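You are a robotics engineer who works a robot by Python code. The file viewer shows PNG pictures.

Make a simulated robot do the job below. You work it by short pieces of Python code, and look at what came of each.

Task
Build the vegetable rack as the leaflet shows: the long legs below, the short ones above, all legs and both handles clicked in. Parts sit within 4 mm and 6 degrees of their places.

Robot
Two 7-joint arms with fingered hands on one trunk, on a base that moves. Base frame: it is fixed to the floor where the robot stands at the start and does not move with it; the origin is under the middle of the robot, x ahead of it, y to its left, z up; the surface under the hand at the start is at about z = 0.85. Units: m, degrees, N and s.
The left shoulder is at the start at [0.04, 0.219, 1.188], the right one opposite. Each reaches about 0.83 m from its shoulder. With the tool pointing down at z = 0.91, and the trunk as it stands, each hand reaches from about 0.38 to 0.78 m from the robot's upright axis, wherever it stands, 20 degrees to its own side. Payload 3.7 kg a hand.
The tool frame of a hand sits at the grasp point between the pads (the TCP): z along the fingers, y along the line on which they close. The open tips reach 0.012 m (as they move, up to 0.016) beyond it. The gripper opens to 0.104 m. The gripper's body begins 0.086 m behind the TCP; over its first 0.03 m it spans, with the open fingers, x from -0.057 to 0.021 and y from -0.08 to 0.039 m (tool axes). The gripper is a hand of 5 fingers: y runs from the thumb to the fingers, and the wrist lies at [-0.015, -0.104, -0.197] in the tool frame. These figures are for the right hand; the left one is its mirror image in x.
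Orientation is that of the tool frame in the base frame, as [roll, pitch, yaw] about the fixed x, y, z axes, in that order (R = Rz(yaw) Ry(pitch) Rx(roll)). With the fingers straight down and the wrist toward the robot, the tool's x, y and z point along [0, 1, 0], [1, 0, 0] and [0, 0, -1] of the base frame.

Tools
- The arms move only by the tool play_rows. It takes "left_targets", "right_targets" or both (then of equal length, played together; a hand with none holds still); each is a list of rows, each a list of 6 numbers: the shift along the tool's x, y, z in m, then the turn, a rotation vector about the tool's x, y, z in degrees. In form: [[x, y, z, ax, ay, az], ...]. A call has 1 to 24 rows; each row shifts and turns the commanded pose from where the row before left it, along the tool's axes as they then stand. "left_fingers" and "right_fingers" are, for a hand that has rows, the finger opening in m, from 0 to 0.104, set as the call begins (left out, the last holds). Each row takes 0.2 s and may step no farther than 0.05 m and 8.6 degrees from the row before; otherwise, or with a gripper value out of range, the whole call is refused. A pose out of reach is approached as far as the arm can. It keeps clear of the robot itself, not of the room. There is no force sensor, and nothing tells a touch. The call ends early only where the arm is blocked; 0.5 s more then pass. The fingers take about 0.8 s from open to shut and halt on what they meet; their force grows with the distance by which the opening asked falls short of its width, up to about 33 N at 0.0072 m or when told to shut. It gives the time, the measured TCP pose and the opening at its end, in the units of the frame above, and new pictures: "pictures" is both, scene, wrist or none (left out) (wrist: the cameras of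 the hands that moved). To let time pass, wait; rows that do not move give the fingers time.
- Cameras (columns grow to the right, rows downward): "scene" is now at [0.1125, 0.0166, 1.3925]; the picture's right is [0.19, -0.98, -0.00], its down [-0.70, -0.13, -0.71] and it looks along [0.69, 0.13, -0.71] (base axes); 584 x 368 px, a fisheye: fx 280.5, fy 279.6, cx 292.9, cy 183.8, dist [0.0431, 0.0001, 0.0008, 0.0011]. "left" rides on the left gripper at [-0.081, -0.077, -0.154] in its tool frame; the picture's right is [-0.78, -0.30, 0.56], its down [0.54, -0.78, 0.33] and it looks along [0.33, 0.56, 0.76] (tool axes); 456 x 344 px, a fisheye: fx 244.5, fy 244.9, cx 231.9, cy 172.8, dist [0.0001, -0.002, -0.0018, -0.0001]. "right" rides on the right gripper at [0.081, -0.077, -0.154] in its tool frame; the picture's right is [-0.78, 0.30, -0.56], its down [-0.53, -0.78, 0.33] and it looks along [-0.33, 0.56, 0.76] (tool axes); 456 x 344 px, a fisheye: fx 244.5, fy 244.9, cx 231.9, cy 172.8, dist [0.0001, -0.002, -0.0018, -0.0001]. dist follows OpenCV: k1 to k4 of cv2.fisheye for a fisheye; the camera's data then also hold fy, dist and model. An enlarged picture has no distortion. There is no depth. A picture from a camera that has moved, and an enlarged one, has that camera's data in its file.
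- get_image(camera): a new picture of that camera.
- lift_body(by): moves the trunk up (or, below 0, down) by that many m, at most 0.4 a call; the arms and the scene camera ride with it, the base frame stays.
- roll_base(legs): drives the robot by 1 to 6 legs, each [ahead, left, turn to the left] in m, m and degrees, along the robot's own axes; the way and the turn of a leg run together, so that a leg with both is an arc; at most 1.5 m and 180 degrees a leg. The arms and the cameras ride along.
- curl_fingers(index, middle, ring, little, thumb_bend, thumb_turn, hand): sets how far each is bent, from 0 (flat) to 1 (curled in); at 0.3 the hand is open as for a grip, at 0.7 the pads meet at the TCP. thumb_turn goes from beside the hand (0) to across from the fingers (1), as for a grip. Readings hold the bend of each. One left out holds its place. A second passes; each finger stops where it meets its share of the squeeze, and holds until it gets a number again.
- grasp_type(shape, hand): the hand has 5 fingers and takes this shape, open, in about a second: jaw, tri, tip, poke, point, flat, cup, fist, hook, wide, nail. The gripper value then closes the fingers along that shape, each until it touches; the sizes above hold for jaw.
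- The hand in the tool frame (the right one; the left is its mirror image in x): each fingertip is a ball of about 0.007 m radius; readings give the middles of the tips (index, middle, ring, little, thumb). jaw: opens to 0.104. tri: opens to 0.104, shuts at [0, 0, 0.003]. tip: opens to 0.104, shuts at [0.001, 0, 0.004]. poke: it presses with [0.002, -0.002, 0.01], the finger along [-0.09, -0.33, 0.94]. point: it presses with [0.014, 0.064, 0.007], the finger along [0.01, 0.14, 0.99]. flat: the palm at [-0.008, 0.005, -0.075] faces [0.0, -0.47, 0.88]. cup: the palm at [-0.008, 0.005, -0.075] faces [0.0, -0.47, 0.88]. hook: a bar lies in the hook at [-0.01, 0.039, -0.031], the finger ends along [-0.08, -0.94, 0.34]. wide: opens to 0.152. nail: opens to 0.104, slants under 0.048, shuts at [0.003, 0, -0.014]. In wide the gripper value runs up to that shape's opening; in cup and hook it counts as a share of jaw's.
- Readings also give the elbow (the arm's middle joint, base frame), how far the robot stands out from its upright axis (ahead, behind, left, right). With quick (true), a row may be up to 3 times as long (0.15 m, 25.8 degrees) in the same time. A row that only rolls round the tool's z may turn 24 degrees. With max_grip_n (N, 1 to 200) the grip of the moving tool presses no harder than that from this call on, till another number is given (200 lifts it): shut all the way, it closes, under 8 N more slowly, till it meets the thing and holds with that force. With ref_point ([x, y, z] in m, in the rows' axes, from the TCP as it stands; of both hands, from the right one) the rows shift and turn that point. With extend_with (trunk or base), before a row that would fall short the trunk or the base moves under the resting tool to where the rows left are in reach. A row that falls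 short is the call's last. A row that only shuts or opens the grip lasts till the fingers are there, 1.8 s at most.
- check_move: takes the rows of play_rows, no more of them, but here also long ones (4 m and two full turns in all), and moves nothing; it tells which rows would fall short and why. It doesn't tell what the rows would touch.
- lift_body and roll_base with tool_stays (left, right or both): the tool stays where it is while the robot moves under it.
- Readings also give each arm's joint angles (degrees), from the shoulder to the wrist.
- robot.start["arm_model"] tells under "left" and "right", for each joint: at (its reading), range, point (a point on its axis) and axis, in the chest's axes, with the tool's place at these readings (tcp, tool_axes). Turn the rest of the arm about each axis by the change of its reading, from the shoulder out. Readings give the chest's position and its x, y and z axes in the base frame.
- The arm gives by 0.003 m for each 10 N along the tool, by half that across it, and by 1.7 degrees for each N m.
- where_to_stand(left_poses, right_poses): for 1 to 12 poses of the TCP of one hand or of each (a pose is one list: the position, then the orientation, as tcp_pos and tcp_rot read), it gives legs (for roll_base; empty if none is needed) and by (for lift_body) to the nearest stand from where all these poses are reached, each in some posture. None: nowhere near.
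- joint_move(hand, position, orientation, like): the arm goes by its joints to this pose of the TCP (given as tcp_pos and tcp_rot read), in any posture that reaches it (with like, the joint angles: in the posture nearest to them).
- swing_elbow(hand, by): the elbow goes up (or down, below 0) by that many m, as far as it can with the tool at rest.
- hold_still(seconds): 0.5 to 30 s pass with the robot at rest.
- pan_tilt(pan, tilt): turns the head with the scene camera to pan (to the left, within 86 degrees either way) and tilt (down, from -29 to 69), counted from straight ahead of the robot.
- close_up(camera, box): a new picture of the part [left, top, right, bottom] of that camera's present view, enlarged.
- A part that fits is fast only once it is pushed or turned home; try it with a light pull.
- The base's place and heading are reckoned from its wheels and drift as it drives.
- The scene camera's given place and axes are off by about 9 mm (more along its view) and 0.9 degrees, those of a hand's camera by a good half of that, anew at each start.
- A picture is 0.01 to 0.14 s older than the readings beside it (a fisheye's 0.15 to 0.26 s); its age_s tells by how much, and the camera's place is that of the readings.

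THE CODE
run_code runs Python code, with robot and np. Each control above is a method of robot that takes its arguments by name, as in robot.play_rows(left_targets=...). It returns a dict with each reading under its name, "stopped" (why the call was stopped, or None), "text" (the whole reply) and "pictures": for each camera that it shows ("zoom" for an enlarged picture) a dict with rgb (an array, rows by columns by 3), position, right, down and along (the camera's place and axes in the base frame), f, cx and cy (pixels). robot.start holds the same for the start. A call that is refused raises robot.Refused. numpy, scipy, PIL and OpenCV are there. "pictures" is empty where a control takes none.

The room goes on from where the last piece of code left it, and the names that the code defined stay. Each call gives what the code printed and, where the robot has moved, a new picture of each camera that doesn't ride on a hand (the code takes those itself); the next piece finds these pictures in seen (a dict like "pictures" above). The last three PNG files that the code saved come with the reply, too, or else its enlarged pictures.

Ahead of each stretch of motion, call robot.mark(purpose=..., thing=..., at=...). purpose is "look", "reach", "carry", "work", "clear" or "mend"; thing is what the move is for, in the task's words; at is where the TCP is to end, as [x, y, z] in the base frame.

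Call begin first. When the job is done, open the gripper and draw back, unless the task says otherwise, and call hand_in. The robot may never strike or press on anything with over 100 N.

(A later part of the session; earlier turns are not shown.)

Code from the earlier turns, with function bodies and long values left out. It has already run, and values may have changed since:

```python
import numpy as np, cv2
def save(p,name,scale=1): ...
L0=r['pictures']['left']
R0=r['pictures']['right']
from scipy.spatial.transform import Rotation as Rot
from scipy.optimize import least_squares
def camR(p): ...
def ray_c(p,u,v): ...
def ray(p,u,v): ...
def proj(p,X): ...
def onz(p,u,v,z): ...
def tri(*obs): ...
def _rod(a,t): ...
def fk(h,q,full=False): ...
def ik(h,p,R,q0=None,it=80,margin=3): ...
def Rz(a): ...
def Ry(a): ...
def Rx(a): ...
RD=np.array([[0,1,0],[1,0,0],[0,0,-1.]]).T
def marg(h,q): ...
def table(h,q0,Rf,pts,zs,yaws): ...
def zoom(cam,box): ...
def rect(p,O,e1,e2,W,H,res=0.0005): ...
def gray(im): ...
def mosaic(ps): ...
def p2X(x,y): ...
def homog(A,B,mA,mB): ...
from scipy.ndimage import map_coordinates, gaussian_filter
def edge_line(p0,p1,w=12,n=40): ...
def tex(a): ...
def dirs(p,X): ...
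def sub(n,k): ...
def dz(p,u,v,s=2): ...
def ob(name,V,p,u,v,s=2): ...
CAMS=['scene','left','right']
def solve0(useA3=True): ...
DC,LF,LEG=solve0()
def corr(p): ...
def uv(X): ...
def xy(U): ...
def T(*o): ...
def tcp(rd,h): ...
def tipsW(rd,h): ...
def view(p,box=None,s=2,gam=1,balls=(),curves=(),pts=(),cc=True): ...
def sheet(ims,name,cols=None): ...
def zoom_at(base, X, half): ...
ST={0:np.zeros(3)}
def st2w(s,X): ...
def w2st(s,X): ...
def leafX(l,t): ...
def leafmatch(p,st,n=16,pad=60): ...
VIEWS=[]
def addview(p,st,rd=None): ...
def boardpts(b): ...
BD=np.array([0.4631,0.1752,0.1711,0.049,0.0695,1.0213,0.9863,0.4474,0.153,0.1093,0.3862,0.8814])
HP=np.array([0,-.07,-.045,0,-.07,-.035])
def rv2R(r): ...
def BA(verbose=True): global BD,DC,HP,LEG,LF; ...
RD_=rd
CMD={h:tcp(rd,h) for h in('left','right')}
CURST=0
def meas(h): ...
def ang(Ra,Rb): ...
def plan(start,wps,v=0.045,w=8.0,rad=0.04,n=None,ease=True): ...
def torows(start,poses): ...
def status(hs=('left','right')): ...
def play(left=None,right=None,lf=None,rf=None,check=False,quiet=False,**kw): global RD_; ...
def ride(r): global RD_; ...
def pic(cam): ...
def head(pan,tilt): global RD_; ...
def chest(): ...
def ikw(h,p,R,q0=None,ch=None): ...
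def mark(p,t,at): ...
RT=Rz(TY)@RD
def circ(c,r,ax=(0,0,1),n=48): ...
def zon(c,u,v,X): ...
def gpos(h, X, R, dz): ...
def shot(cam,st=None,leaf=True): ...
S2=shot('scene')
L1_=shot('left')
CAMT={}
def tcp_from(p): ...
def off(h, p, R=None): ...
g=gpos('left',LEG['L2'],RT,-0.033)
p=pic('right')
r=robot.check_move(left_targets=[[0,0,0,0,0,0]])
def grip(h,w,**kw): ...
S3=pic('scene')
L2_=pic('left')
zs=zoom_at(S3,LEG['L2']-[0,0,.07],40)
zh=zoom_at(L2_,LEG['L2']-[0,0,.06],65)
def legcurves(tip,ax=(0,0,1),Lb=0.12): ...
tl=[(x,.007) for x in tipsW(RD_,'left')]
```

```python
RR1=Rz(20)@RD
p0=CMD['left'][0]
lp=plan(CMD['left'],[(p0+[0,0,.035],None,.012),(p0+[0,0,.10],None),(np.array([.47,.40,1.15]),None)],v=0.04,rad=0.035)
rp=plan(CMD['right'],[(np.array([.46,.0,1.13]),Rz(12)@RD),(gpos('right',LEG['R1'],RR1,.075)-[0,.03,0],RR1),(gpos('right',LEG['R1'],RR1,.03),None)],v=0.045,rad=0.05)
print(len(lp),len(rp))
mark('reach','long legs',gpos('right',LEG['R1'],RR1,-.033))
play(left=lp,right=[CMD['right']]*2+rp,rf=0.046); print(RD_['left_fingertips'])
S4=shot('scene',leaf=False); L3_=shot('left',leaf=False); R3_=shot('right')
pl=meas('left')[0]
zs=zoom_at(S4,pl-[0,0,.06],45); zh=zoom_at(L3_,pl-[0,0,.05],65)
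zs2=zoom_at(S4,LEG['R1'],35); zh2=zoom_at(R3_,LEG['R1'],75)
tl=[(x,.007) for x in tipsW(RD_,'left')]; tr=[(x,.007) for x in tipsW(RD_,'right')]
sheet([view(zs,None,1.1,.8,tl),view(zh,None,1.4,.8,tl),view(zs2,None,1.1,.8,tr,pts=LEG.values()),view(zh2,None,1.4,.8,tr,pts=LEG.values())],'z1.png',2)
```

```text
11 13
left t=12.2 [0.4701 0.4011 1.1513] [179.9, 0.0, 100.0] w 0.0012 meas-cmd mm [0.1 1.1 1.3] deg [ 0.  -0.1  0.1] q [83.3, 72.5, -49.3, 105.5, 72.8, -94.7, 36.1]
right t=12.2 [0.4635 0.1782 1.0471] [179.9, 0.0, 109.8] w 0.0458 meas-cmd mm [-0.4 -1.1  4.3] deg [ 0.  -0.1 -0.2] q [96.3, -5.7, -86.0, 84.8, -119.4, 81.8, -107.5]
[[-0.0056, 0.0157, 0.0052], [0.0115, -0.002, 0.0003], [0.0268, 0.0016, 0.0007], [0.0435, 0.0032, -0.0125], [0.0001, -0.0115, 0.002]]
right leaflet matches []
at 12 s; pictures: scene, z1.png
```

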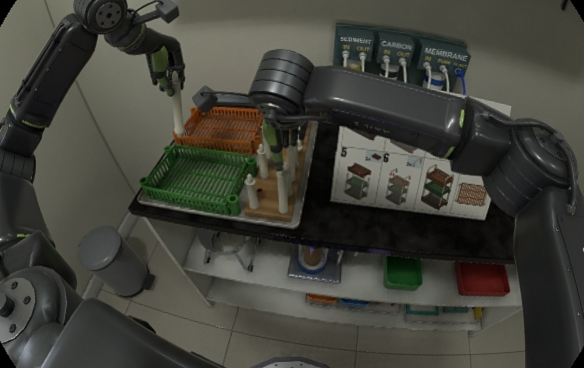

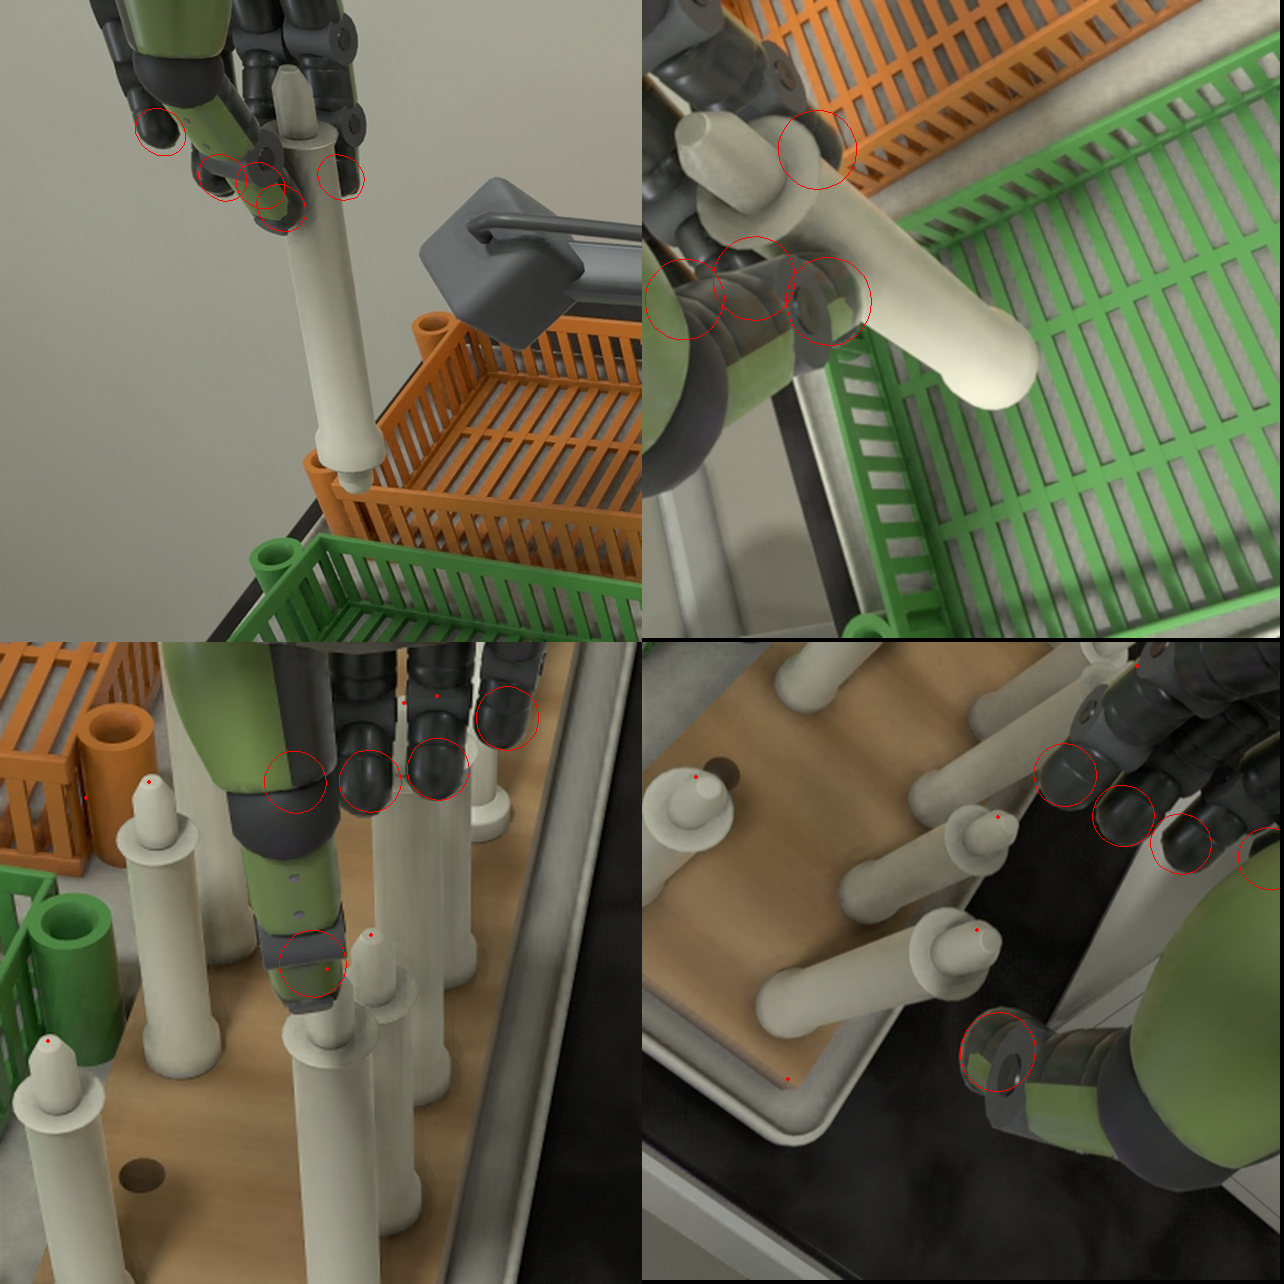

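```python
def prep(p,sig=1.0):
    if '_g' not in p:
        a=np.asarray(p['rgb']).astype(np.float32); p['_g']=[gaussian_filter(np.sqrt(a[...,k]+6)*16,sig) for k in range(3)]
    return p['_g']
def unit(v): v=np.asarray(v,float); return v/np.linalg.norm(v)
def sil(o,A,B,r,n=10):
    """silhouette points and tangents of a cylinder A-B seen from o"""
    ax=unit(B-A); w=o-A; w=w-ax*(w@ax); D=np.linalg.norm(w); w/=D; s=np.cross(ax,w); k=r/D; t=np.linspace(0,1,n)[:,None]; P=[]
    for sg in(1,-1): P.append(A+t*(B-A)+r*(k*w+sg*np.sqrt(1-k*k)*s))
    P=np.vstack(P); return P,np.tile(ax,(len(P),1))
def arc(o,c,ax,r,a0=-180,a1=180,n=16):
    """circle points; angle 0 faces the camera"""
    ax=unit(ax); w=o-c; w=unit(w-ax*(w@ax)); s=np.cross(ax,w); t=np.radians(np.linspace(a0,a1,n,endpoint=(a1-a0<360)))[:,None]
    return c+r*(np.cos(t)*w+np.sin(t)*s),-np.sin(t)*w+np.cos(t)*s
def cat(L): return np.vstack([a for a,b in L]),np.vstack([b for a,b in L])
def efit(model,x0,pics,sd0,ranges=(4,2.5,1.5,0.8,0.6),thr=2.0):
    """model(x,o,p)->(points,tangents); ranges in mm"""
    x=np.array(x0,float); x0=x.copy(); sd0=np.array(sd0,float); cs=[corr(p) for p in pics]
    for rg in ranges:
        ob=[]
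        for p,c in zip(pics,cs):
            P,Tn=model(x,c['position'],p); q=proj(c,P); t=proj(c,P+1e-4*Tn)-q; t/=np.linalg.norm(t,axis=1)[:,None]+1e-12; nn=np.c_[-t[:,1],t[:,0]]
            dist=np.linalg.norm(P-c['position'],axis=1); w0=unit(np.cross(P.mean(0)-c['position'],[.3,.5,.8])); pxmm=np.linalg.norm(proj(c,P+1e-3*w0)-q,axis=1)
            k=np.linspace(-1,1,41)[None]*np.maximum(rg*pxmm,2.0)[:,None]; G=prep(p); gr=0
            for g_ in G:
                a=0
                for sft in(-1.5,0,1.5):
                    U=q[:,:1]+sft*t[:,:1]+k*nn[:,:1]; V=q[:,1:]+sft*t[:,1:]+k*nn[:,1:]
                    a=a+(map_coordinates(g_,[V+.5*nn[:,1:],U+.5*nn[:,:1]],order=1,mode='nearest')-map_coordinates(g_,[V-.5*nn[:,1:],U-.5*nn[:,:1]],order=1,mode='nearest'))/3
                gr=gr+a*a
            gr=np.sqrt(gr/3); sc=gr*np.exp(-.5*np.linspace(-1,1,41)**2*1.2)
            loc=np.zeros_like(gr,bool); loc[:,1:-1]=(gr[:,1:-1]>=gr[:,:-2])&(gr[:,1:-1]>=gr[:,2:]); i=np.argmax(sc*loc,1); ar=np.arange(len(q))
            H_,W_=G[0].shape; ok=loc[ar,i]&(gr[ar,i]>thr)&(q[:,0]>2)&(q[:,1]>2)&(q[:,0]<W_-3)&(q[:,1]<H_-3)
            ob.append((q+k[ar,i][:,None]*nn,nn,ok,pxmm))
        def f(y,parts=False):
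            r=[(((proj(c,model(y,c['position'],p)[0])-e)*nn).sum(1)/pm)[ok]/0.25 for p,c,(e,nn,ok,pm) in zip(pics,cs,ob)]
            return r if parts else np.concatenate(r+[(y-x0)/sd0])
        s=least_squares(f,x,x_scale=sd0,loss='cauchy',f_scale=max(1,rg),max_nfev=20); x=s.x
    info=[(int((np.abs(r)<1.6).sum()),len(o[2]),round(float(np.median(np.abs(r)))*.25,2) if len(r) else None) for r,o in zip(f(x,True),ob)]
    return x,info
def showfit(model,x,p,s=1,gam=.8,box=None,**k):
    P,_=model(x,corr(p)['position'],p); return view(p,box,s,gam,pts=P,**k)
# leg: x = bottom shoulder centre (3), axis tilt (2)
def legaxis(x): return unit([x[3],x[4],1])
def legmodel(Lb,top=True):
    def m(x,o,p):
        B=x[:3]; ax=legaxis(x); L=[sil(o,B+.016*ax,B+(Lb-.035)*ax,.010,10),arc(o,B,ax,.012,-85,85,12)]
        if top and p['cam']!='scene': L+=[arc(o,B+Lb*ax,ax,.0115,-180,180,16),arc(o,B+(Lb+.02)*ax,ax,.003,-180,180,8)]
        return cat(L)
    return m
pl,Rl_=meas('left')
x0=np.r_[pl+Rl_@[-.004,.002,.108],0,0]
def lm2(x,o,p):
    B=x[:3]; ax=legaxis(x); L=[sil(o,B+.016*ax,B+.08*ax,x[5],12),arc(o,B,ax,x[6],-85,85,14)]
    if p['cam']!='scene': L+=[arc(o,B+x[7]*ax,ax,x[8],-180,180,20),arc(o,B+(x[7]+.02)*ax,ax,.003,-180,180,8)]
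    else: L+=[arc(o,B+x[7]*ax,ax,x[8],-30,85,8)]
    return cat(L)
x,info=efit(lm2,np.r_[x0,.01,.012,.12,.0115],[zs,zh],[.005,.005,.005,.05,.05,.0005,.0005,.002,.0005],ranges=(7,5,3,2,1,.6)); print(x,info)
t,Rc=tcp_from(L3_); ax=Rc.T@legaxis(x); B=Rc.T@(x[:3]-t); print('bottom in tool',B,'axis',ax,'at tips',B+ax*(0.003-B[2])/ax[2], t-pl)
zs3=zoom_at(S4,x[:3],14)
sheet([showfit(lm2,x,zs,1),showfit(lm2,x,zh,1.28),showfit(lm2,x,zs3,1)],'z1.png')
```

```text
[ 0.48    0.4004  1.0322 -0.0266 -0.0292  0.0095  0.0117  0.1382  0.0129] [(20, 46, 0.16), (25, 66, 0.15)]
bottom in tool [-0.0026  0.0107  0.1206] axis [-0.0263 -0.032  -0.9991] at tips [-0.0057  0.0069  0.003 ] [-0.001   0.0003  0.0015]
at 12 s; pictures: z1.png
```

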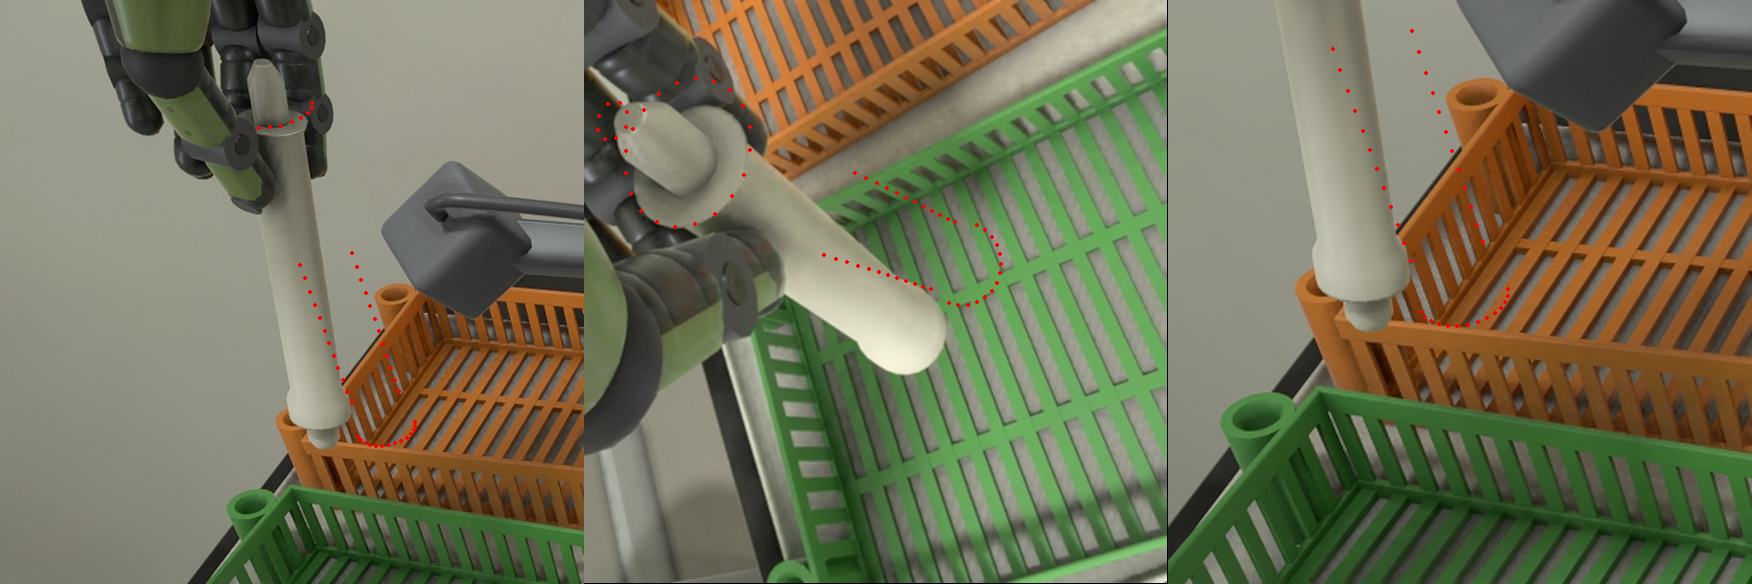

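```python
Bt,e1_=tri((corr(zs),319,414),(corr(zh),(903-584)/1.28,334/1.28)); Tt,e2_=tri((corr(zs),262,63),(corr(zh),(631-584)/1.28,119/1.28)); print(Bt,e1_,Tt,e2_,np.linalg.norm(Tt-Bt))
a=unit(Tt-Bt)
x,info=efit(lm2,np.r_[Bt,a[:2]/a[2],.01,.012,.12,.0115],[zs,zh],[.005,.005,.005,.05,.05,.0005,.0005,.002,.0005],ranges=(3,2,1,.6)); print(x,info)
def inhand(x,p):
    t,Rc=tcp_from(p); ax=Rc.T@legaxis(x); B=Rc.T@(x[:3]-t); print('bottom in tool',B,'axis',ax,'tilt %.1f'%np.degrees(np.arccos(-ax[2])),'at tips',B+ax*(0.003-B[2])/ax[2]); return B,ax
inhand(x,L3_)
sheet([showfit(lm2,x,zs,1),showfit(lm2,x,zh,1.28)],'z1.png')
zs4=zoom_at(S4,pl,16); zh4=zoom_at(L3_,pl,35)
sheet([view(zs4,None,1,.6,tl),view(zh4,None,1.28,.6,tl)],'z2.png')
```

```text
[0.4626 0.4157 1.0477] [0.0004, 0.0004] [0.4775 0.3956 1.1857] [0.0001, 0.0001] 0.1402627236531711
[ 0.4635  0.4154  1.0479  0.1082 -0.1376  0.0095  0.0116  0.1193  0.0114] [(43, 46, 0.08), (60, 66, 0.09)]
bottom in tool [ 0.0151 -0.0031  0.1049] axis [-0.1542  0.0806 -0.9848] tilt 10.0 at tips [-0.0009  0.0053  0.003 ]
at 12 s; pictures: z1.png, z2.png
```

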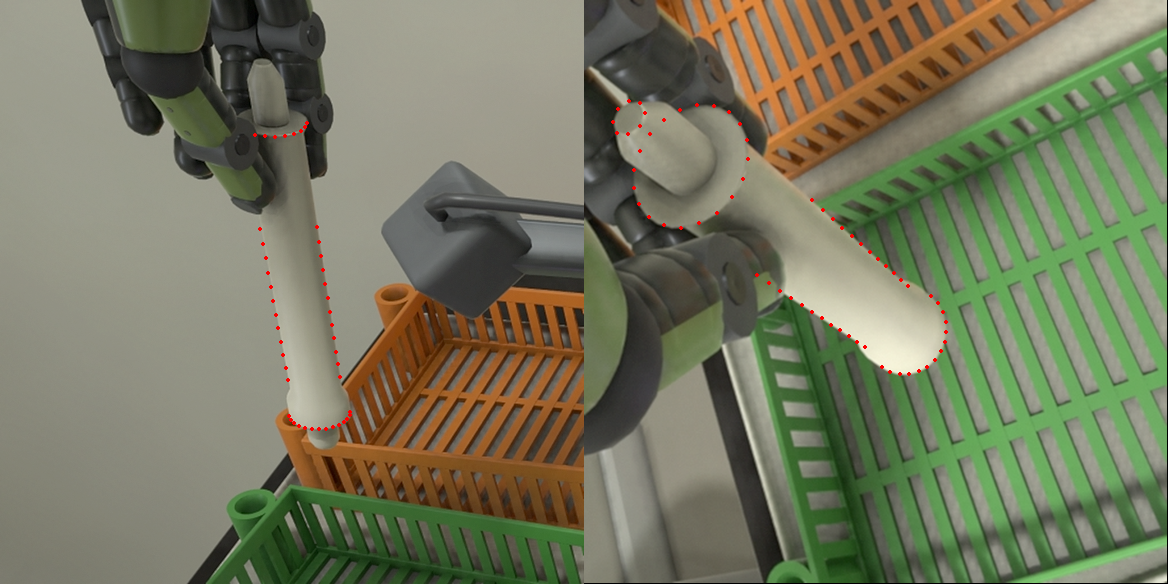

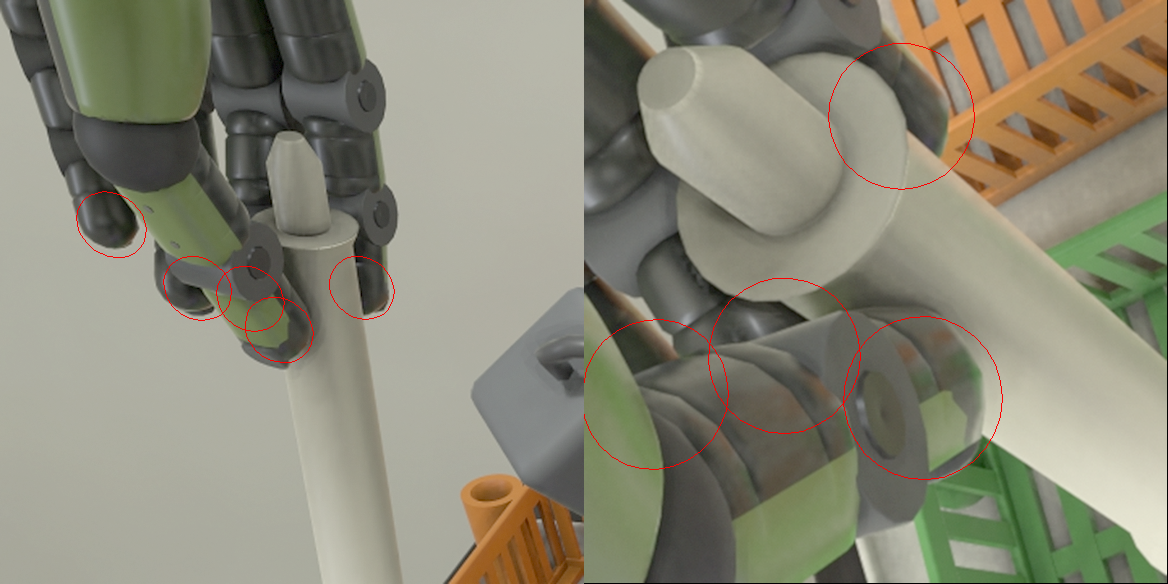

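```python
LB={k:(0.12 if k in('R1','L2','R3','L4') else 0.085) for k in LEG if k[0]!='b'}
ONBOARD=set(LB)-{'L2'}
def tipobs(p,V,names=None,rg=4):
    c=corr(p); out=[]
    for n in sorted(names or ONBOARD):
        X=w2st(V['st'],LEG[n]); q=proj(c,X)[0]; H_,W_=p['rgb'].shape[:2]
        if not(20<q[0]<W_-20 and 20<q[1]<H_-20): continue
        w=unit(X-c['position']); a=unit(np.cross(w,[0,0,1])); b=np.cross(w,a); Z=np.array([0,0,1.])
        def m(x,o,p):
            Y=X+x[0]*a+x[1]*b; return cat([arc(o,Y-.02*Z,Z,.0114,-130,130,24),arc(o,Y,Z,.003,100,260,6),sil(o,Y-.016*Z,Y-.008*Z,.0055,3)])
        best=None
        for sx in(-.002,0,.002):
            for sy in(-.002,0,.002):
                x,info=efit(m,[sx,sy],[p],[.004,.004],ranges=(1.5,.8,.5),thr=1.2)
                if best is None or info[0][0]>best[1][0][0]: best=(x,info)
        x,info=best; good=info[0][0]>=28; out.append((n,(x*1000).round(1).tolist(),info[0][0],good))
        if good: V['pts'].append((n,dirs(c,X+x[0]*a+x[1]*b)[0]))
    print(p['cam'],out)
vR3=addview(R3_,0,RD_); tipobs(zh2,vR3)
zh5=zoom_at(R3_,LEG['L3'],70); tipobs(zh5,vR3,['L3','L4','R3'])
vS4=addview(S4,0,RD_); tipobs(zs2,vS4)
BA()
sheet([view(zs2,None,1,.8,tr,pts=LEG.values()),view(zh2,None,1.28,.8,tr,pts=LEG.values())],'z1.png')
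```

```text
right [('L1', [1.8, -0.1], 16, False), ('R1', [3.3, -2.4], 34, True), ('R2', [3.4, -2.2], 33, True)]
right [('L3', [0.2, -2.4], 13, False), ('L4', [-1.7, -1.2], 14, False), ('R3', [-2.7, 2.8], 15, False)]
scene [('L1', [-0.1, 0.4], 33, True), ('L3', [0.3, -0.3], 34, True), ('R1', [0.0, 0.7], 29, True), ('R2', [0.1, 0.2], 26, False), ('R3', [1.1, -2.6], 20, False), ('R4', [-0.2, -1.4], 20, False)]
scene [ 11.5   2.2 -10.3] [ 0.58 -0.2   0.62] sd [0.8 1.7 1.6] [0.11 0.09 0.07]
left [2.8 2.6 7.9] [ 0.24  0.14 -0.38] sd [1.3 1.3 2.2] [0.11 0.11 0.1 ]
right [-1.9  0.6 -2.3] [-0.76 -0.52 -0.33] sd [1.3 1.4 2.1] [0.16 0.1  0.1 ]
leaf [0.537  0.0821 0.859  0.1643 0.5256 0.4186 0.299 ] [ 9.4137 30.1168]
board [0.4607 0.1748 0.1724 0.0492 0.0697 1.017  0.982  0.4446 0.1523 0.1096 0.3857 0.8771] 9.879008449078103 sd [0.0018 0.0007 0.002  0.0002 0.0004 0.0023 0.0024]
hp [ 0.002  -0.0548 -0.0453  0.0008 -0.0583 -0.0353]
0 scene 0 [-0.1 -0.   0.3] [-0.01 -0.   -0.01] rms 0.35 max 2.0
1 left 0 [-0.9  0.2  0.4] [-0.01  0.04 -0.07] rms 0.33 max 2.4
2 right 0 [-0.2 -0.1  0.1] [-0.02  0.04 -0.  ] rms 0.24 max 0.7
3 scene 0 [ 0.4 -0.2 -0.3] [0.01 0.01 0.06] rms 0.23 max 0.9
4 scene 0 [-0.2 -0.1  0.2] [ 0.01 -0.01 -0.05] rms 0.22 max 0.6
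5 left 0 [ 0.8 -0.  -0.5] [-0.   -0.06  0.08] rms 0.55 max 1.5
6 right 0 [ 0.1  0.2 -0.1] [0.02 0.01 0.01] rms 0.36 max 0.7
7 scene 0 [ 0.1 -0.   0. ] [-0.   -0.01 -0.  ] rms 0.28 max 0.6
at 12 s; pictures: z1.png
```

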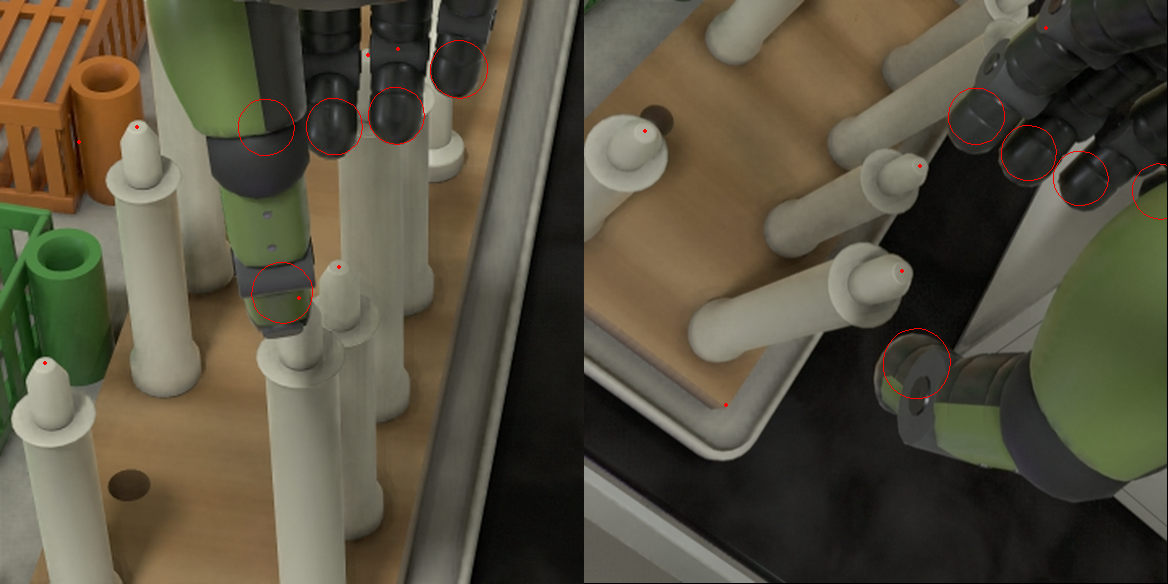

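```python
import inspect
_BA_src=None
def BA(verbose=True):
    global DC,LF,BD,HP,LEG
    sts=sorted(s for s in ST if s!=0); nV=len(VIEWS); o1=43; o2=o1+3*len(sts)
    x0=np.r_[np.concatenate([np.r_[DC[c][0],DC[c][1]] for c in CAMS]),LF,BD,HP,np.ravel([ST[s] for s in sts]),np.zeros(6*nV)]
    def vres(x,i):
        V=VIEWS[i]; ci=CAMS.index(V['cam']); e=x[o2+6*i:o2+6*i+6]
        o=V['position']+V['R']@x[6*ci:6*ci+3]+e[:3]; R=rv2R(e[3:])@V['R']@rv2R(x[6*ci+3:6*ci+6]); r=[e[:3]/(0.0004 if V['cam']=='scene' else 0.0008),e[3:]/np.radians(0.08)]
        for h,n,d in V['hand']:
            k=37 if n=='s1' else 40; p,Rt=tcp(V['rd'],h); c=(p+Rt@(x[k:k+3]*[-1 if h=='left' else 1,1,1])-o)@R; L=np.linalg.norm(c); r.append((c/L-d)*L/0.001)
        if V['st']:
            s=x[o1+3*sts.index(V['st']):][:3]; Q=_rod(np.array([0,0,1.]),s[2]); o=Q@o+np.r_[s[:2],0]; R=Q@R
        for t,d in V['leaf']:
            c=(leafX(x[18:25],t)-o)@R; c/=np.linalg.norm(c,axis=1)[:,None]; r.append(((c-d)/0.0006).ravel())
        if V['pts']:
            P=boardpts(x[25:37])
            for n,d in V['pts']:
                c=(P[n]-o)@R; c/=np.linalg.norm(c); r.append((c-d)/0.0012)
        return np.concatenate(r)
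    def pri(x):
        r=[]
        for i,c in enumerate(CAMS):
            s=1 if c=='scene' else .55; r+=[x[6*i:6*i+3]/(np.array([.005,.005,.009])*s),x[6*i+3:6*i+6]/np.radians(.6*s)]
        r.append((x[o1:o2])/0.3); r.append(np.array([(x[23]-.42)/.0007,(x[24]-.30)/.0007,(x[29]-.07)/.0002]))
        return np.concatenate(r)
    def f(x): return np.concatenate([pri(x)]+[vres(x,i) for i in range(nV)])
    def jac(x):
        f0=f(x); J=np.zeros((len(f0),len(x))); h=1e-6
        for k in range(o2):
            y=x.copy(); y[k]+=h; J[:,k]=(f(y)-f0)/h
        off=len(pri(x))
        for i in range(nV):
            r0=vres(x,i)
            for k in range(o2+6*i,o2+6*i+6):
                y=x.copy(); y[k]+=h; J[off:off+len(r0),k]=(vres(y,i)-r0)/h
            off+=len(r0)
        return J
    s=least_squares(f,x0,jac,x_scale=0.01,loss='soft_l1',f_scale=2,max_nfev=25); x=s.x; sd=np.sqrt(np.diag(np.linalg.inv(s.jac.T@s.jac)))
    DC={c:(x[6*i:6*i+3].copy(),x[6*i+3:6*i+6].copy()) for i,c in enumerate(CAMS)}; LF=x[18:25].copy(); BD=x[25:37].copy(); HP=x[37:43].copy(); LEG=boardpts(BD)
    for k,sx in enumerate(sts): ST[sx]=x[o1+3*k:o1+3*k+3].copy()
    for i,V in enumerate(VIEWS): V['e']=x[o2+6*i:o2+6*i+6].copy()
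    if verbose:
        for i,c in enumerate(CAMS): print(c,(DC[c][0]*1000).round(1),np.degrees(DC[c][1]).round(2),'sd',(sd[6*i:6*i+3]*1000).round(1),np.degrees(sd[6*i+3:6*i+6]).round(2))
        print('leaf',LF); print('board',BD)
        for sx in sts[-2:]: print('st',sx,ST[sx][:2],np.degrees(ST[sx][2]))
        for i,V in list(enumerate(VIEWS))[-4:]:
            rr=vres(x,i); print(i,V['cam'],V['st'],(V['e'][:3]*1000).round(1),np.degrees(V['e'][3:]).round(2),'rms %.2f max %.1f'%(np.sqrt(np.mean(rr[6:]**2)),np.abs(rr[6:]).max()))
BA()
def gpos(h,X,R,dz): return np.array(X)+[0,0,dz]-R@np.array([0.0025 if h=='left' else -0.0025,0,0])
g=gpos('right',LEG['R1'],RR1,-.035)
print('tcp',meas('right')[0],'by cam',tcp_from(R3_)[0],'goal',g)
tgt=g+CMD['right'][0]-(meas('right')[0]+tcp_from(R3_)[0])/2
play(right=plan(CMD['right'],[(tgt,None)],v=0.02))
S5=pic('scene'); R4_=pic('right'); print('by cam',tcp_from(R4_)[0])
pr=meas('right')[0]; zs=zoom_at(S5,pr,22); zh=zoom_at(R4_,pr,65)
tr=[(x,.007) for x in tipsW(RD_,'right')]
sheet([view(zs,None,1.1,.7,tr,legcurves(LEG['R1'])),view(zh,None,1.4,.7,tr,legcurves(LEG['R1']))],'z1.png')
```

```text
scene [ 11.1   2.4 -10.5] [ 0.62 -0.18  0.64] sd [0.8 1.6 1.6] [0.12 0.09 0.07]
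left [2.2 2.1 9.1] [ 0.29  0.13 -0.36] sd [1.3 1.3 1.9] [0.12 0.11 0.1 ]
right [-1.8 -0.1 -1.4] [-0.75 -0.51 -0.3 ] sd [1.3 1.3 1.9] [0.15 0.11 0.11]
leaf [0.5386 0.0826 0.8575 0.1637 0.525  0.4199 0.3   ]
board [0.4619 0.1757 0.1721 0.0493 0.07   1.016  0.9809 0.4459 0.1531 0.1099 0.3873 0.8756]
4 scene 0 [-0.1 -0.1  0.1] [ 0.01 -0.01 -0.04] rms 0.21 max 0.5
5 left 0 [ 0.9  0.  -0.6] [-0.01 -0.05  0.07] rms 0.55 max 1.5
6 right 0 [ 0.1  0.7 -0.3] [0.02 0.01 0.01] rms 0.35 max 0.6
7 scene 0 [0.1 0.  0. ] [ 0.   -0.02 -0.  ] rms 0.31 max 0.6
tcp [0.4635 0.1782 1.0471] by cam [0.4631 0.1767 1.046 ] goal [0.4611 0.178  0.981 ]
right t=13.6 [0.4598 0.1804 0.9789] [179.9, 0.0, 109.9] w 0.0458 meas-cmd mm [-1.9  0.5  1.6] deg [ 0.  -0.1 -0.1] q [90.6, -6.1, -92.2, 85.6, -125.3, 77.1, -103.4]
by cam [0.4605 0.1792 0.9789]
at 14 s; pictures: scene, z1.png
```

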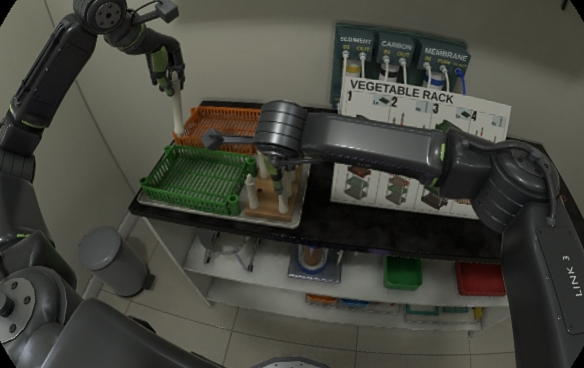

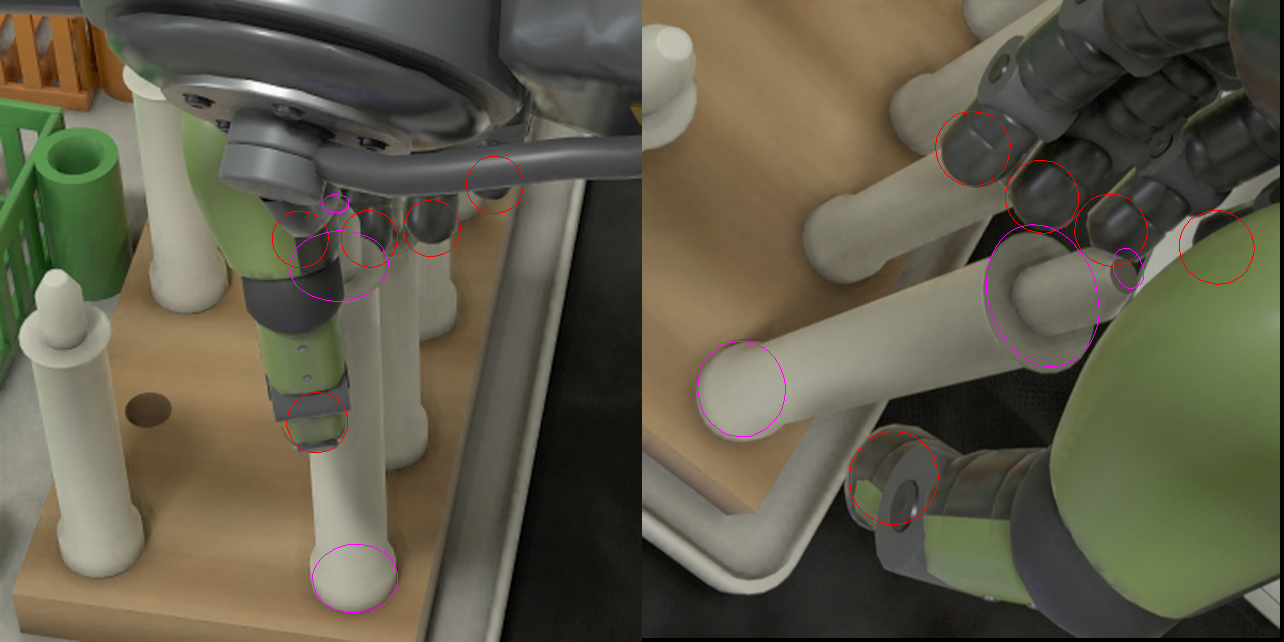

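```python
p,R=CMD['right']
play(right=[(p+R@[-.0015,0,0],R)]*5,rf=0.008); print(RD_['right_fingertips'],RD_['right_bend'])
print(RD_['left_fingertips'])
R4_=pic('right'); print('by cam',tcp_from(R4_)[0]); zh=zoom_at(R4_,pr,65)
tr=[(x,.007) for x in tipsW(RD_,'right')]
sheet([view(zh,None,1.4,.7,tr,legcurves(LEG['R1']))],'z1.png')
```

```text
right t=15.1 [0.4611 0.1783 0.9788] [179.9, 0.0, 109.8] w 0.0109 meas-cmd mm [-1.1 -0.2  1.5] deg [ 0.  -0.1 -0.2] q [90.6, -5.7, -92.3, 85.9, -125.4, 77.1, -103.3]
[[0.0076, 0.0112, 0.0041], [-0.0112, 0.0141, 0.0046], [-0.0275, 0.0067, 0.0005], [-0.0428, 0.009, -0.0122], [0.001, -0.0125, 0.0023]] [0.67, 0.65, 0.7, 0.7, 0.64, 1.0]
[[-0.0046, 0.0143, 0.0063], [0.0109, -0.0013, 0.001], [0.0268, 0.0016, 0.0007], [0.0435, 0.0032, -0.0125], [0.0, -0.0113, 0.0014]]
by cam [0.4614 0.1779 0.9795]
at 15 s; pictures: scene, z1.png
```

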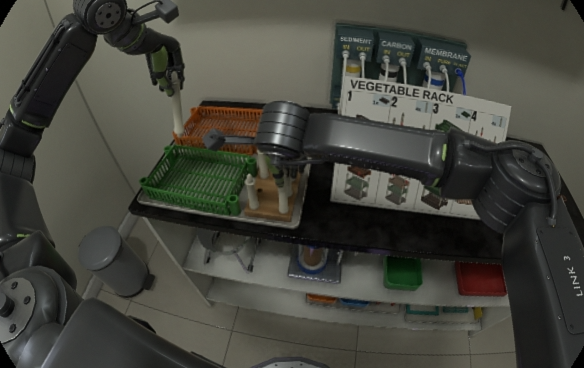

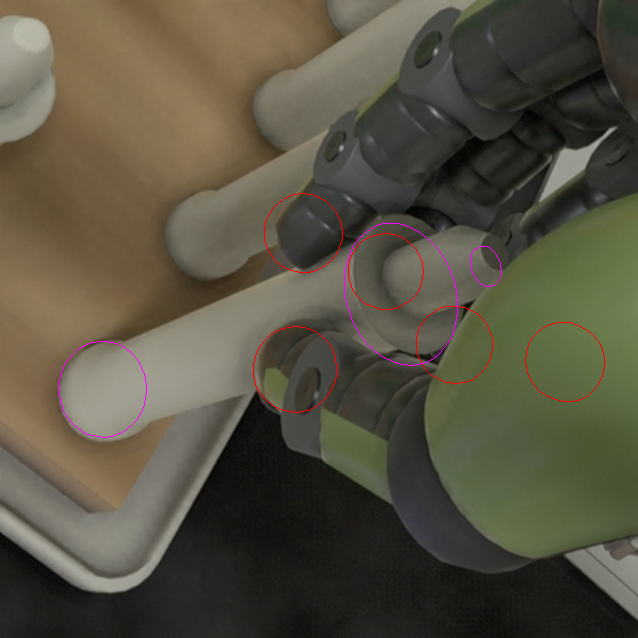

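```python
def lmodel(Lb):
    def m(x,o,p):
        B=x[:3]; ax=legaxis(x); L=[sil(o,B+.016*ax,B+(Lb-.04)*ax,.0095,12),arc(o,B,ax,.0116,-85,85,14)]
        if p['cam']!='scene': L+=[arc(o,B+Lb*ax,ax,.0114,-180,180,20),arc(o,B+(Lb+.02)*ax,ax,.003,-180,180,8)]
        return cat(L)
    return m
HELD={}
def heldx(h,pose):
    B,ax=HELD[h]; t,R=pose; a=R@ax; return np.r_[t+R@B,a[:2]/a[2]]
def fitleg(h,Lb,S=None,Hc=None,show='z1.png',multi=True,extra=()):
    S=S or pic('scene'); Hc=Hc or pic(h); pose=tcp_from(Hc); x0=heldx(h,pose); m=lmodel(Lb); mid=x0[:3]+legaxis(x0)*Lb*.5
    d=np.linalg.norm(mid-S['position']); zs=zoom_at(S,mid-[0,0,.01],max(22,280*(Lb*.5+.025)/d)); zh=zoom_at(Hc,pose[0]+pose[1]@[0,0,.035],62)
    best=None; sd=[.005,.005,.005,.08,.08]; piv=Lb-.017
    for dx,dy in ([(0,0)]+([(a,b) for a in(-.1,-.05,0,.05,.1) for b in(-.1,-.05,0,.05,.1) if (a,b)!=(0,0)] if multi else [])):
        y=x0+[-dx*piv,-dy*piv,0,dx,dy]
        x,info=efit(m,y,[zs,zh],sd,ranges=(4,2.5,1.5,.8,.6)); sc=sum(i[0] for i in info)
        if best is None or sc>best[0]: best=(sc,x,info)
        if best[0]>=.85*sum(i[1] for i in info): break
    sc,x,info=best; print(h,'leg',x,info); HELD[h]=inhand(x,Hc)
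    ims=[showfit(m,x,zs,.8,.7,curves=extra),showfit(m,x,zh,1.02,.7,curves=extra)]
    if show: sheet(ims,show)
    return x,ims,(S,Hc,zs,zh)
HELD['left']=(np.array([0.0151,-0.0031,0.1049]),unit([-0.1542,0.0806,-0.9848]))
x,ims,_=fitleg('left',.12)
```

```text
left leg [ 0.4613  0.4142  1.0503  0.0955 -0.1433] [(23, 38, 0.38), (57, 66, 0.14)]
bottom in tool [ 0.0141 -0.0052  0.1025] axis [-0.1578  0.0676 -0.9851] tilt 9.9 at tips [-0.0018  0.0017  0.003 ]
at 15 s; pictures: z1.png
```

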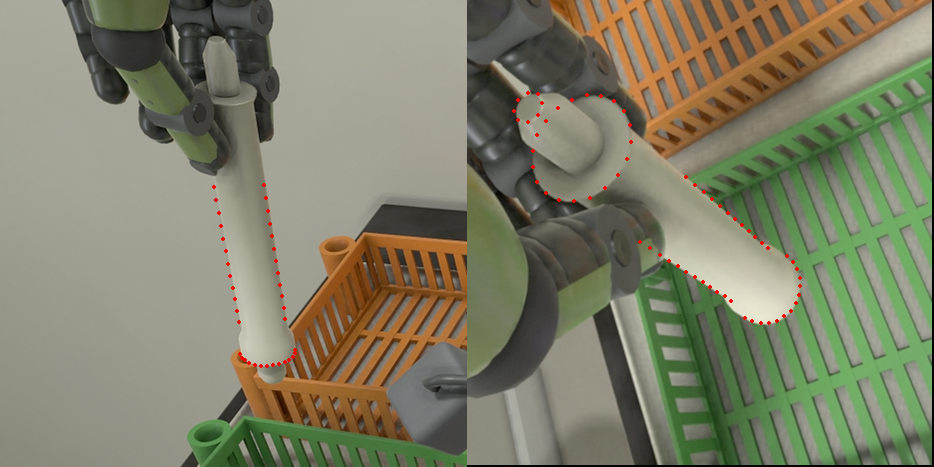

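```python
def align(a,b):
    a=unit(a);b=unit(b); c=np.cross(a,b); s=np.linalg.norm(c); return np.eye(3) if s<1e-9 else _rod(c/s,np.arctan2(s,a@b))
def Rfor(h,yaw):
    R=Rz(yaw)@RD; return align(R@HELD[h][1],[0,0,1])@R
p0=CMD['right'][0]
rp=plan(CMD['right'],[(p0+[0,0,.03],None,.012),(p0+[0,-.01,.09],None),(np.array([.46,-.17,1.12]),RD)],v=0.045,rad=0.05)
lp=plan(CMD['left'],[(np.array([.45,.22,1.16]),Rfor('left',0))],v=0.03)
mark('carry','long legs',[.46,-.17,1.12])
play(right=rp,left=[CMD['left']]*(len(rp)-len(lp))+lp)
print(RD_['right_fingertips'],RD_['left_fingertips'])
HELD['right']=(np.array([-.0034,.002,.103]),np.array([0,0,-1.]))
x,ims,_=fitleg('right',.12)
```

```text
left t=19.1 [0.4492 0.2186 1.1627] [176.1, 9.0, 89.8] w 0.0011 meas-cmd mm [-0.8 -1.4  2.7] deg [0.1 0.  0.1] q [84.0, 57.8, -47.3, 121.6, 74.3, -96.4, 59.1]
right t=19.1 [ 0.4614 -0.1689  1.119 ] [-180.0, 0.0, 89.7] w 0.01 meas-cmd mm [ 1.4  1.1 -1. ] deg [ 0.   0.  -0.3] q [103.8, 50.3, -79.9, 120.0, -106.9, 90.5, -111.6]
[[0.0058, 0.0092, 0.0034], [-0.0113, 0.0117, 0.0039], [-0.0273, 0.0049, -0.0013], [-0.0427, 0.0068, -0.012], [0.0002, -0.0155, 0.0032]] [[-0.0054, 0.0147, 0.006], [0.0109, -0.0013, 0.001], [0.0268, 0.0016, 0.0007], [0.0435, 0.0032, -0.0125], [0.0005, -0.011, 0.0023]]
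right leg [ 0.4556 -0.1757  1.0198 -0.0005  0.0282] [(17, 38, 0.29), (51, 66, 0.08)]
bottom in tool [-0.0033 -0.0031  0.0987] axis [ 0.0269 -0.0014 -0.9996] tilt 1.5 at tips [-0.0008 -0.0032  0.003 ]
at 19 s; pictures: scene, z1.png
```

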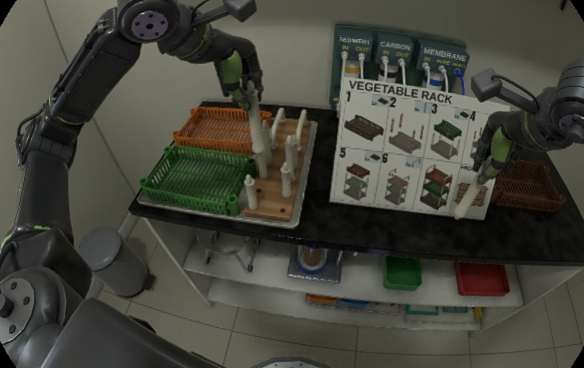

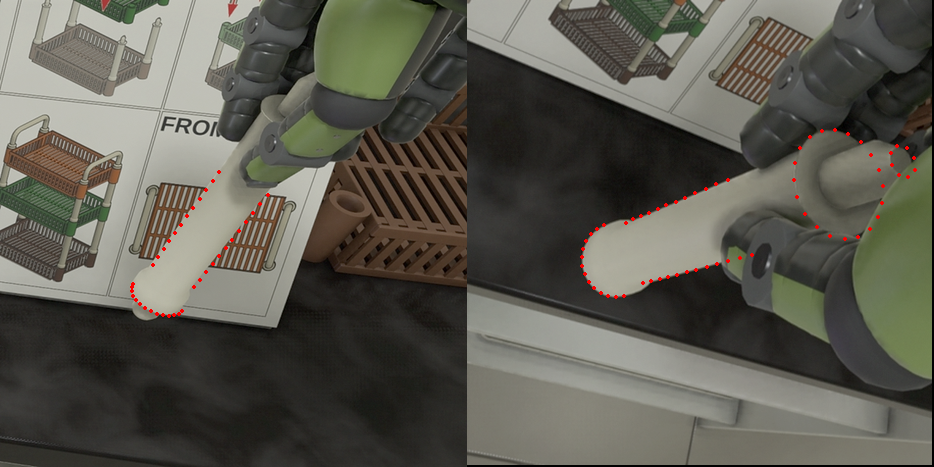

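```python
Lp=shot('left'); Rp=shot('right'); Sp=shot('scene')
for p in (Lp,):
    V=p['V']
    if not any(V is W for W in VIEWS): VIEWS.append(V)
    tipobs(zoom_at(p,LEG['R3'],70),V,['R2','R3','R4'])
    if not V['leaf'] and not V['pts']: VIEWS[:]=[W for W in VIEWS if W is not V]
ONBOARD-={'R1'}
BA()
TY=float(np.degrees(BD[2]))
def base_now():   # true pose in the world as far as known
    x,y,a=RD_['robot x, y, heading']; p=st2w(CURST,[x,y,0]); return p,a+np.degrees(ST[CURST][2])
def drive(u,v,hd=None,what='',purpose='carry',hand='right'):
    global CURST
    p,a=base_now(); hd=TY if hd is None else hd; d=xy([u,v,0])-p; turn=hd-a
    leg=Rz(-(a+turn/2))@d; k=1 if abs(turn)<1e-3 else np.radians(turn/2)/np.sin(np.radians(turn/2))
    legs=[[float(leg[0]*k),float(leg[1]*k),float(turn)]]
    at=w2st(CURST,xy([u,v,0])+Rz(turn)@(st2w(CURST,meas(hand)[0])-p)); mark(purpose,what,at)
    r=robot.roll_base(legs=legs); ride(r); old=CURST; CURST=max(ST)+1; ST[CURST]=ST[old].copy()
    print('legs',np.round(legs,3),'odo',r['robot x, y, heading'],'chest',r['chest position'],r['chest axes'][0],'t',r['clock']); return r
mark('carry','long legs',[.46,-.17,1.12])
head(0,45)
r=drive(0.05,-0.62,what='long legs')
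status(); S6=shot('scene')
```

```text
left leaflet matches [(106, 1.1), (19, 1.2), (114, 1.5), (47, 1.6)]
right leaflet matches [(130, 3.0), (71, 3.3), (89, 3.2), (55, 3.3)]
scene leaflet matches [(315, 0.6), (264, 0.6)]
left [('R2', [-0.6, -1.0], 34, True), ('R3', [-0.7, -1.3], 30, True), ('R4', [-0.7, -1.9], 30, True)]
scene [ 11.2   2.9 -10.3] [ 0.64 -0.18  0.66] sd [0.8 1.6 1.5] [0.11 0.08 0.07]
left [2.5 2.1 9.1] [ 0.27  0.15 -0.31] sd [1.2 1.2 1.7] [0.1  0.09 0.09]
right [-2.  -0.4 -1.4] [-0.69 -0.43 -0.26] sd [1.2 1.2 1.7] [0.13 0.09 0.09]
leaf [0.5386 0.0826 0.8571 0.1633 0.5251 0.4198 0.2999]
board [0.462  0.1759 0.1717 0.0495 0.07   1.0153 0.9803 0.4459 0.1532 0.11   0.3873 0.8751]
7 scene 0 [0. 0. 0.] [ 0.01 -0.02  0.  ] rms 0.23 max 0.5
8 left 0 [-0.4 -0.5  0.4] [0.03 0.03 0.  ] rms 0.44 max 1.4
9 right 0 [0.9 0.  0.8] [-0.03 -0.1   0.01] rms 0.48 max 2.3
10 scene 0 [-0.1 -0.1  0.1] [ 0.   -0.02 -0.03] rms 0.22 max 0.6
legs [[ 0.105 -0.617 10.039]] odo [0.1636, -0.5999, 10.1] chest [0.1669, -0.6008, 1.1889] [0.9842, 0.177, -0.0021] t 24.6
left t=24.6 [ 0.5668 -0.3072  1.1625] [176.3, 9.0, 100.1] w 0.0007 meas-cmd mm [-0.4 -1.4  2.6] deg [0.1 0.  0.1] q [83.9, 57.8, -47.3, 121.6, 74.3, -96.3, 59.1]
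right t=24.6 [ 0.6472 -0.6867  1.1195] [180.0, 0.1, 99.9] w 0.0089 meas-cmd mm [ 1.2  1.2 -1. ] deg [ 0.  -0.1 -0.3] q [103.8, 50.4, -79.8, 120.0, -106.9, 90.5, -111.6]
scene leaflet matches [(310, 13.0), (165, 11.0)]
at 25 s; pictures: scene, 119_zoom.png, 123_zoom.png, 124_zoom.png
```

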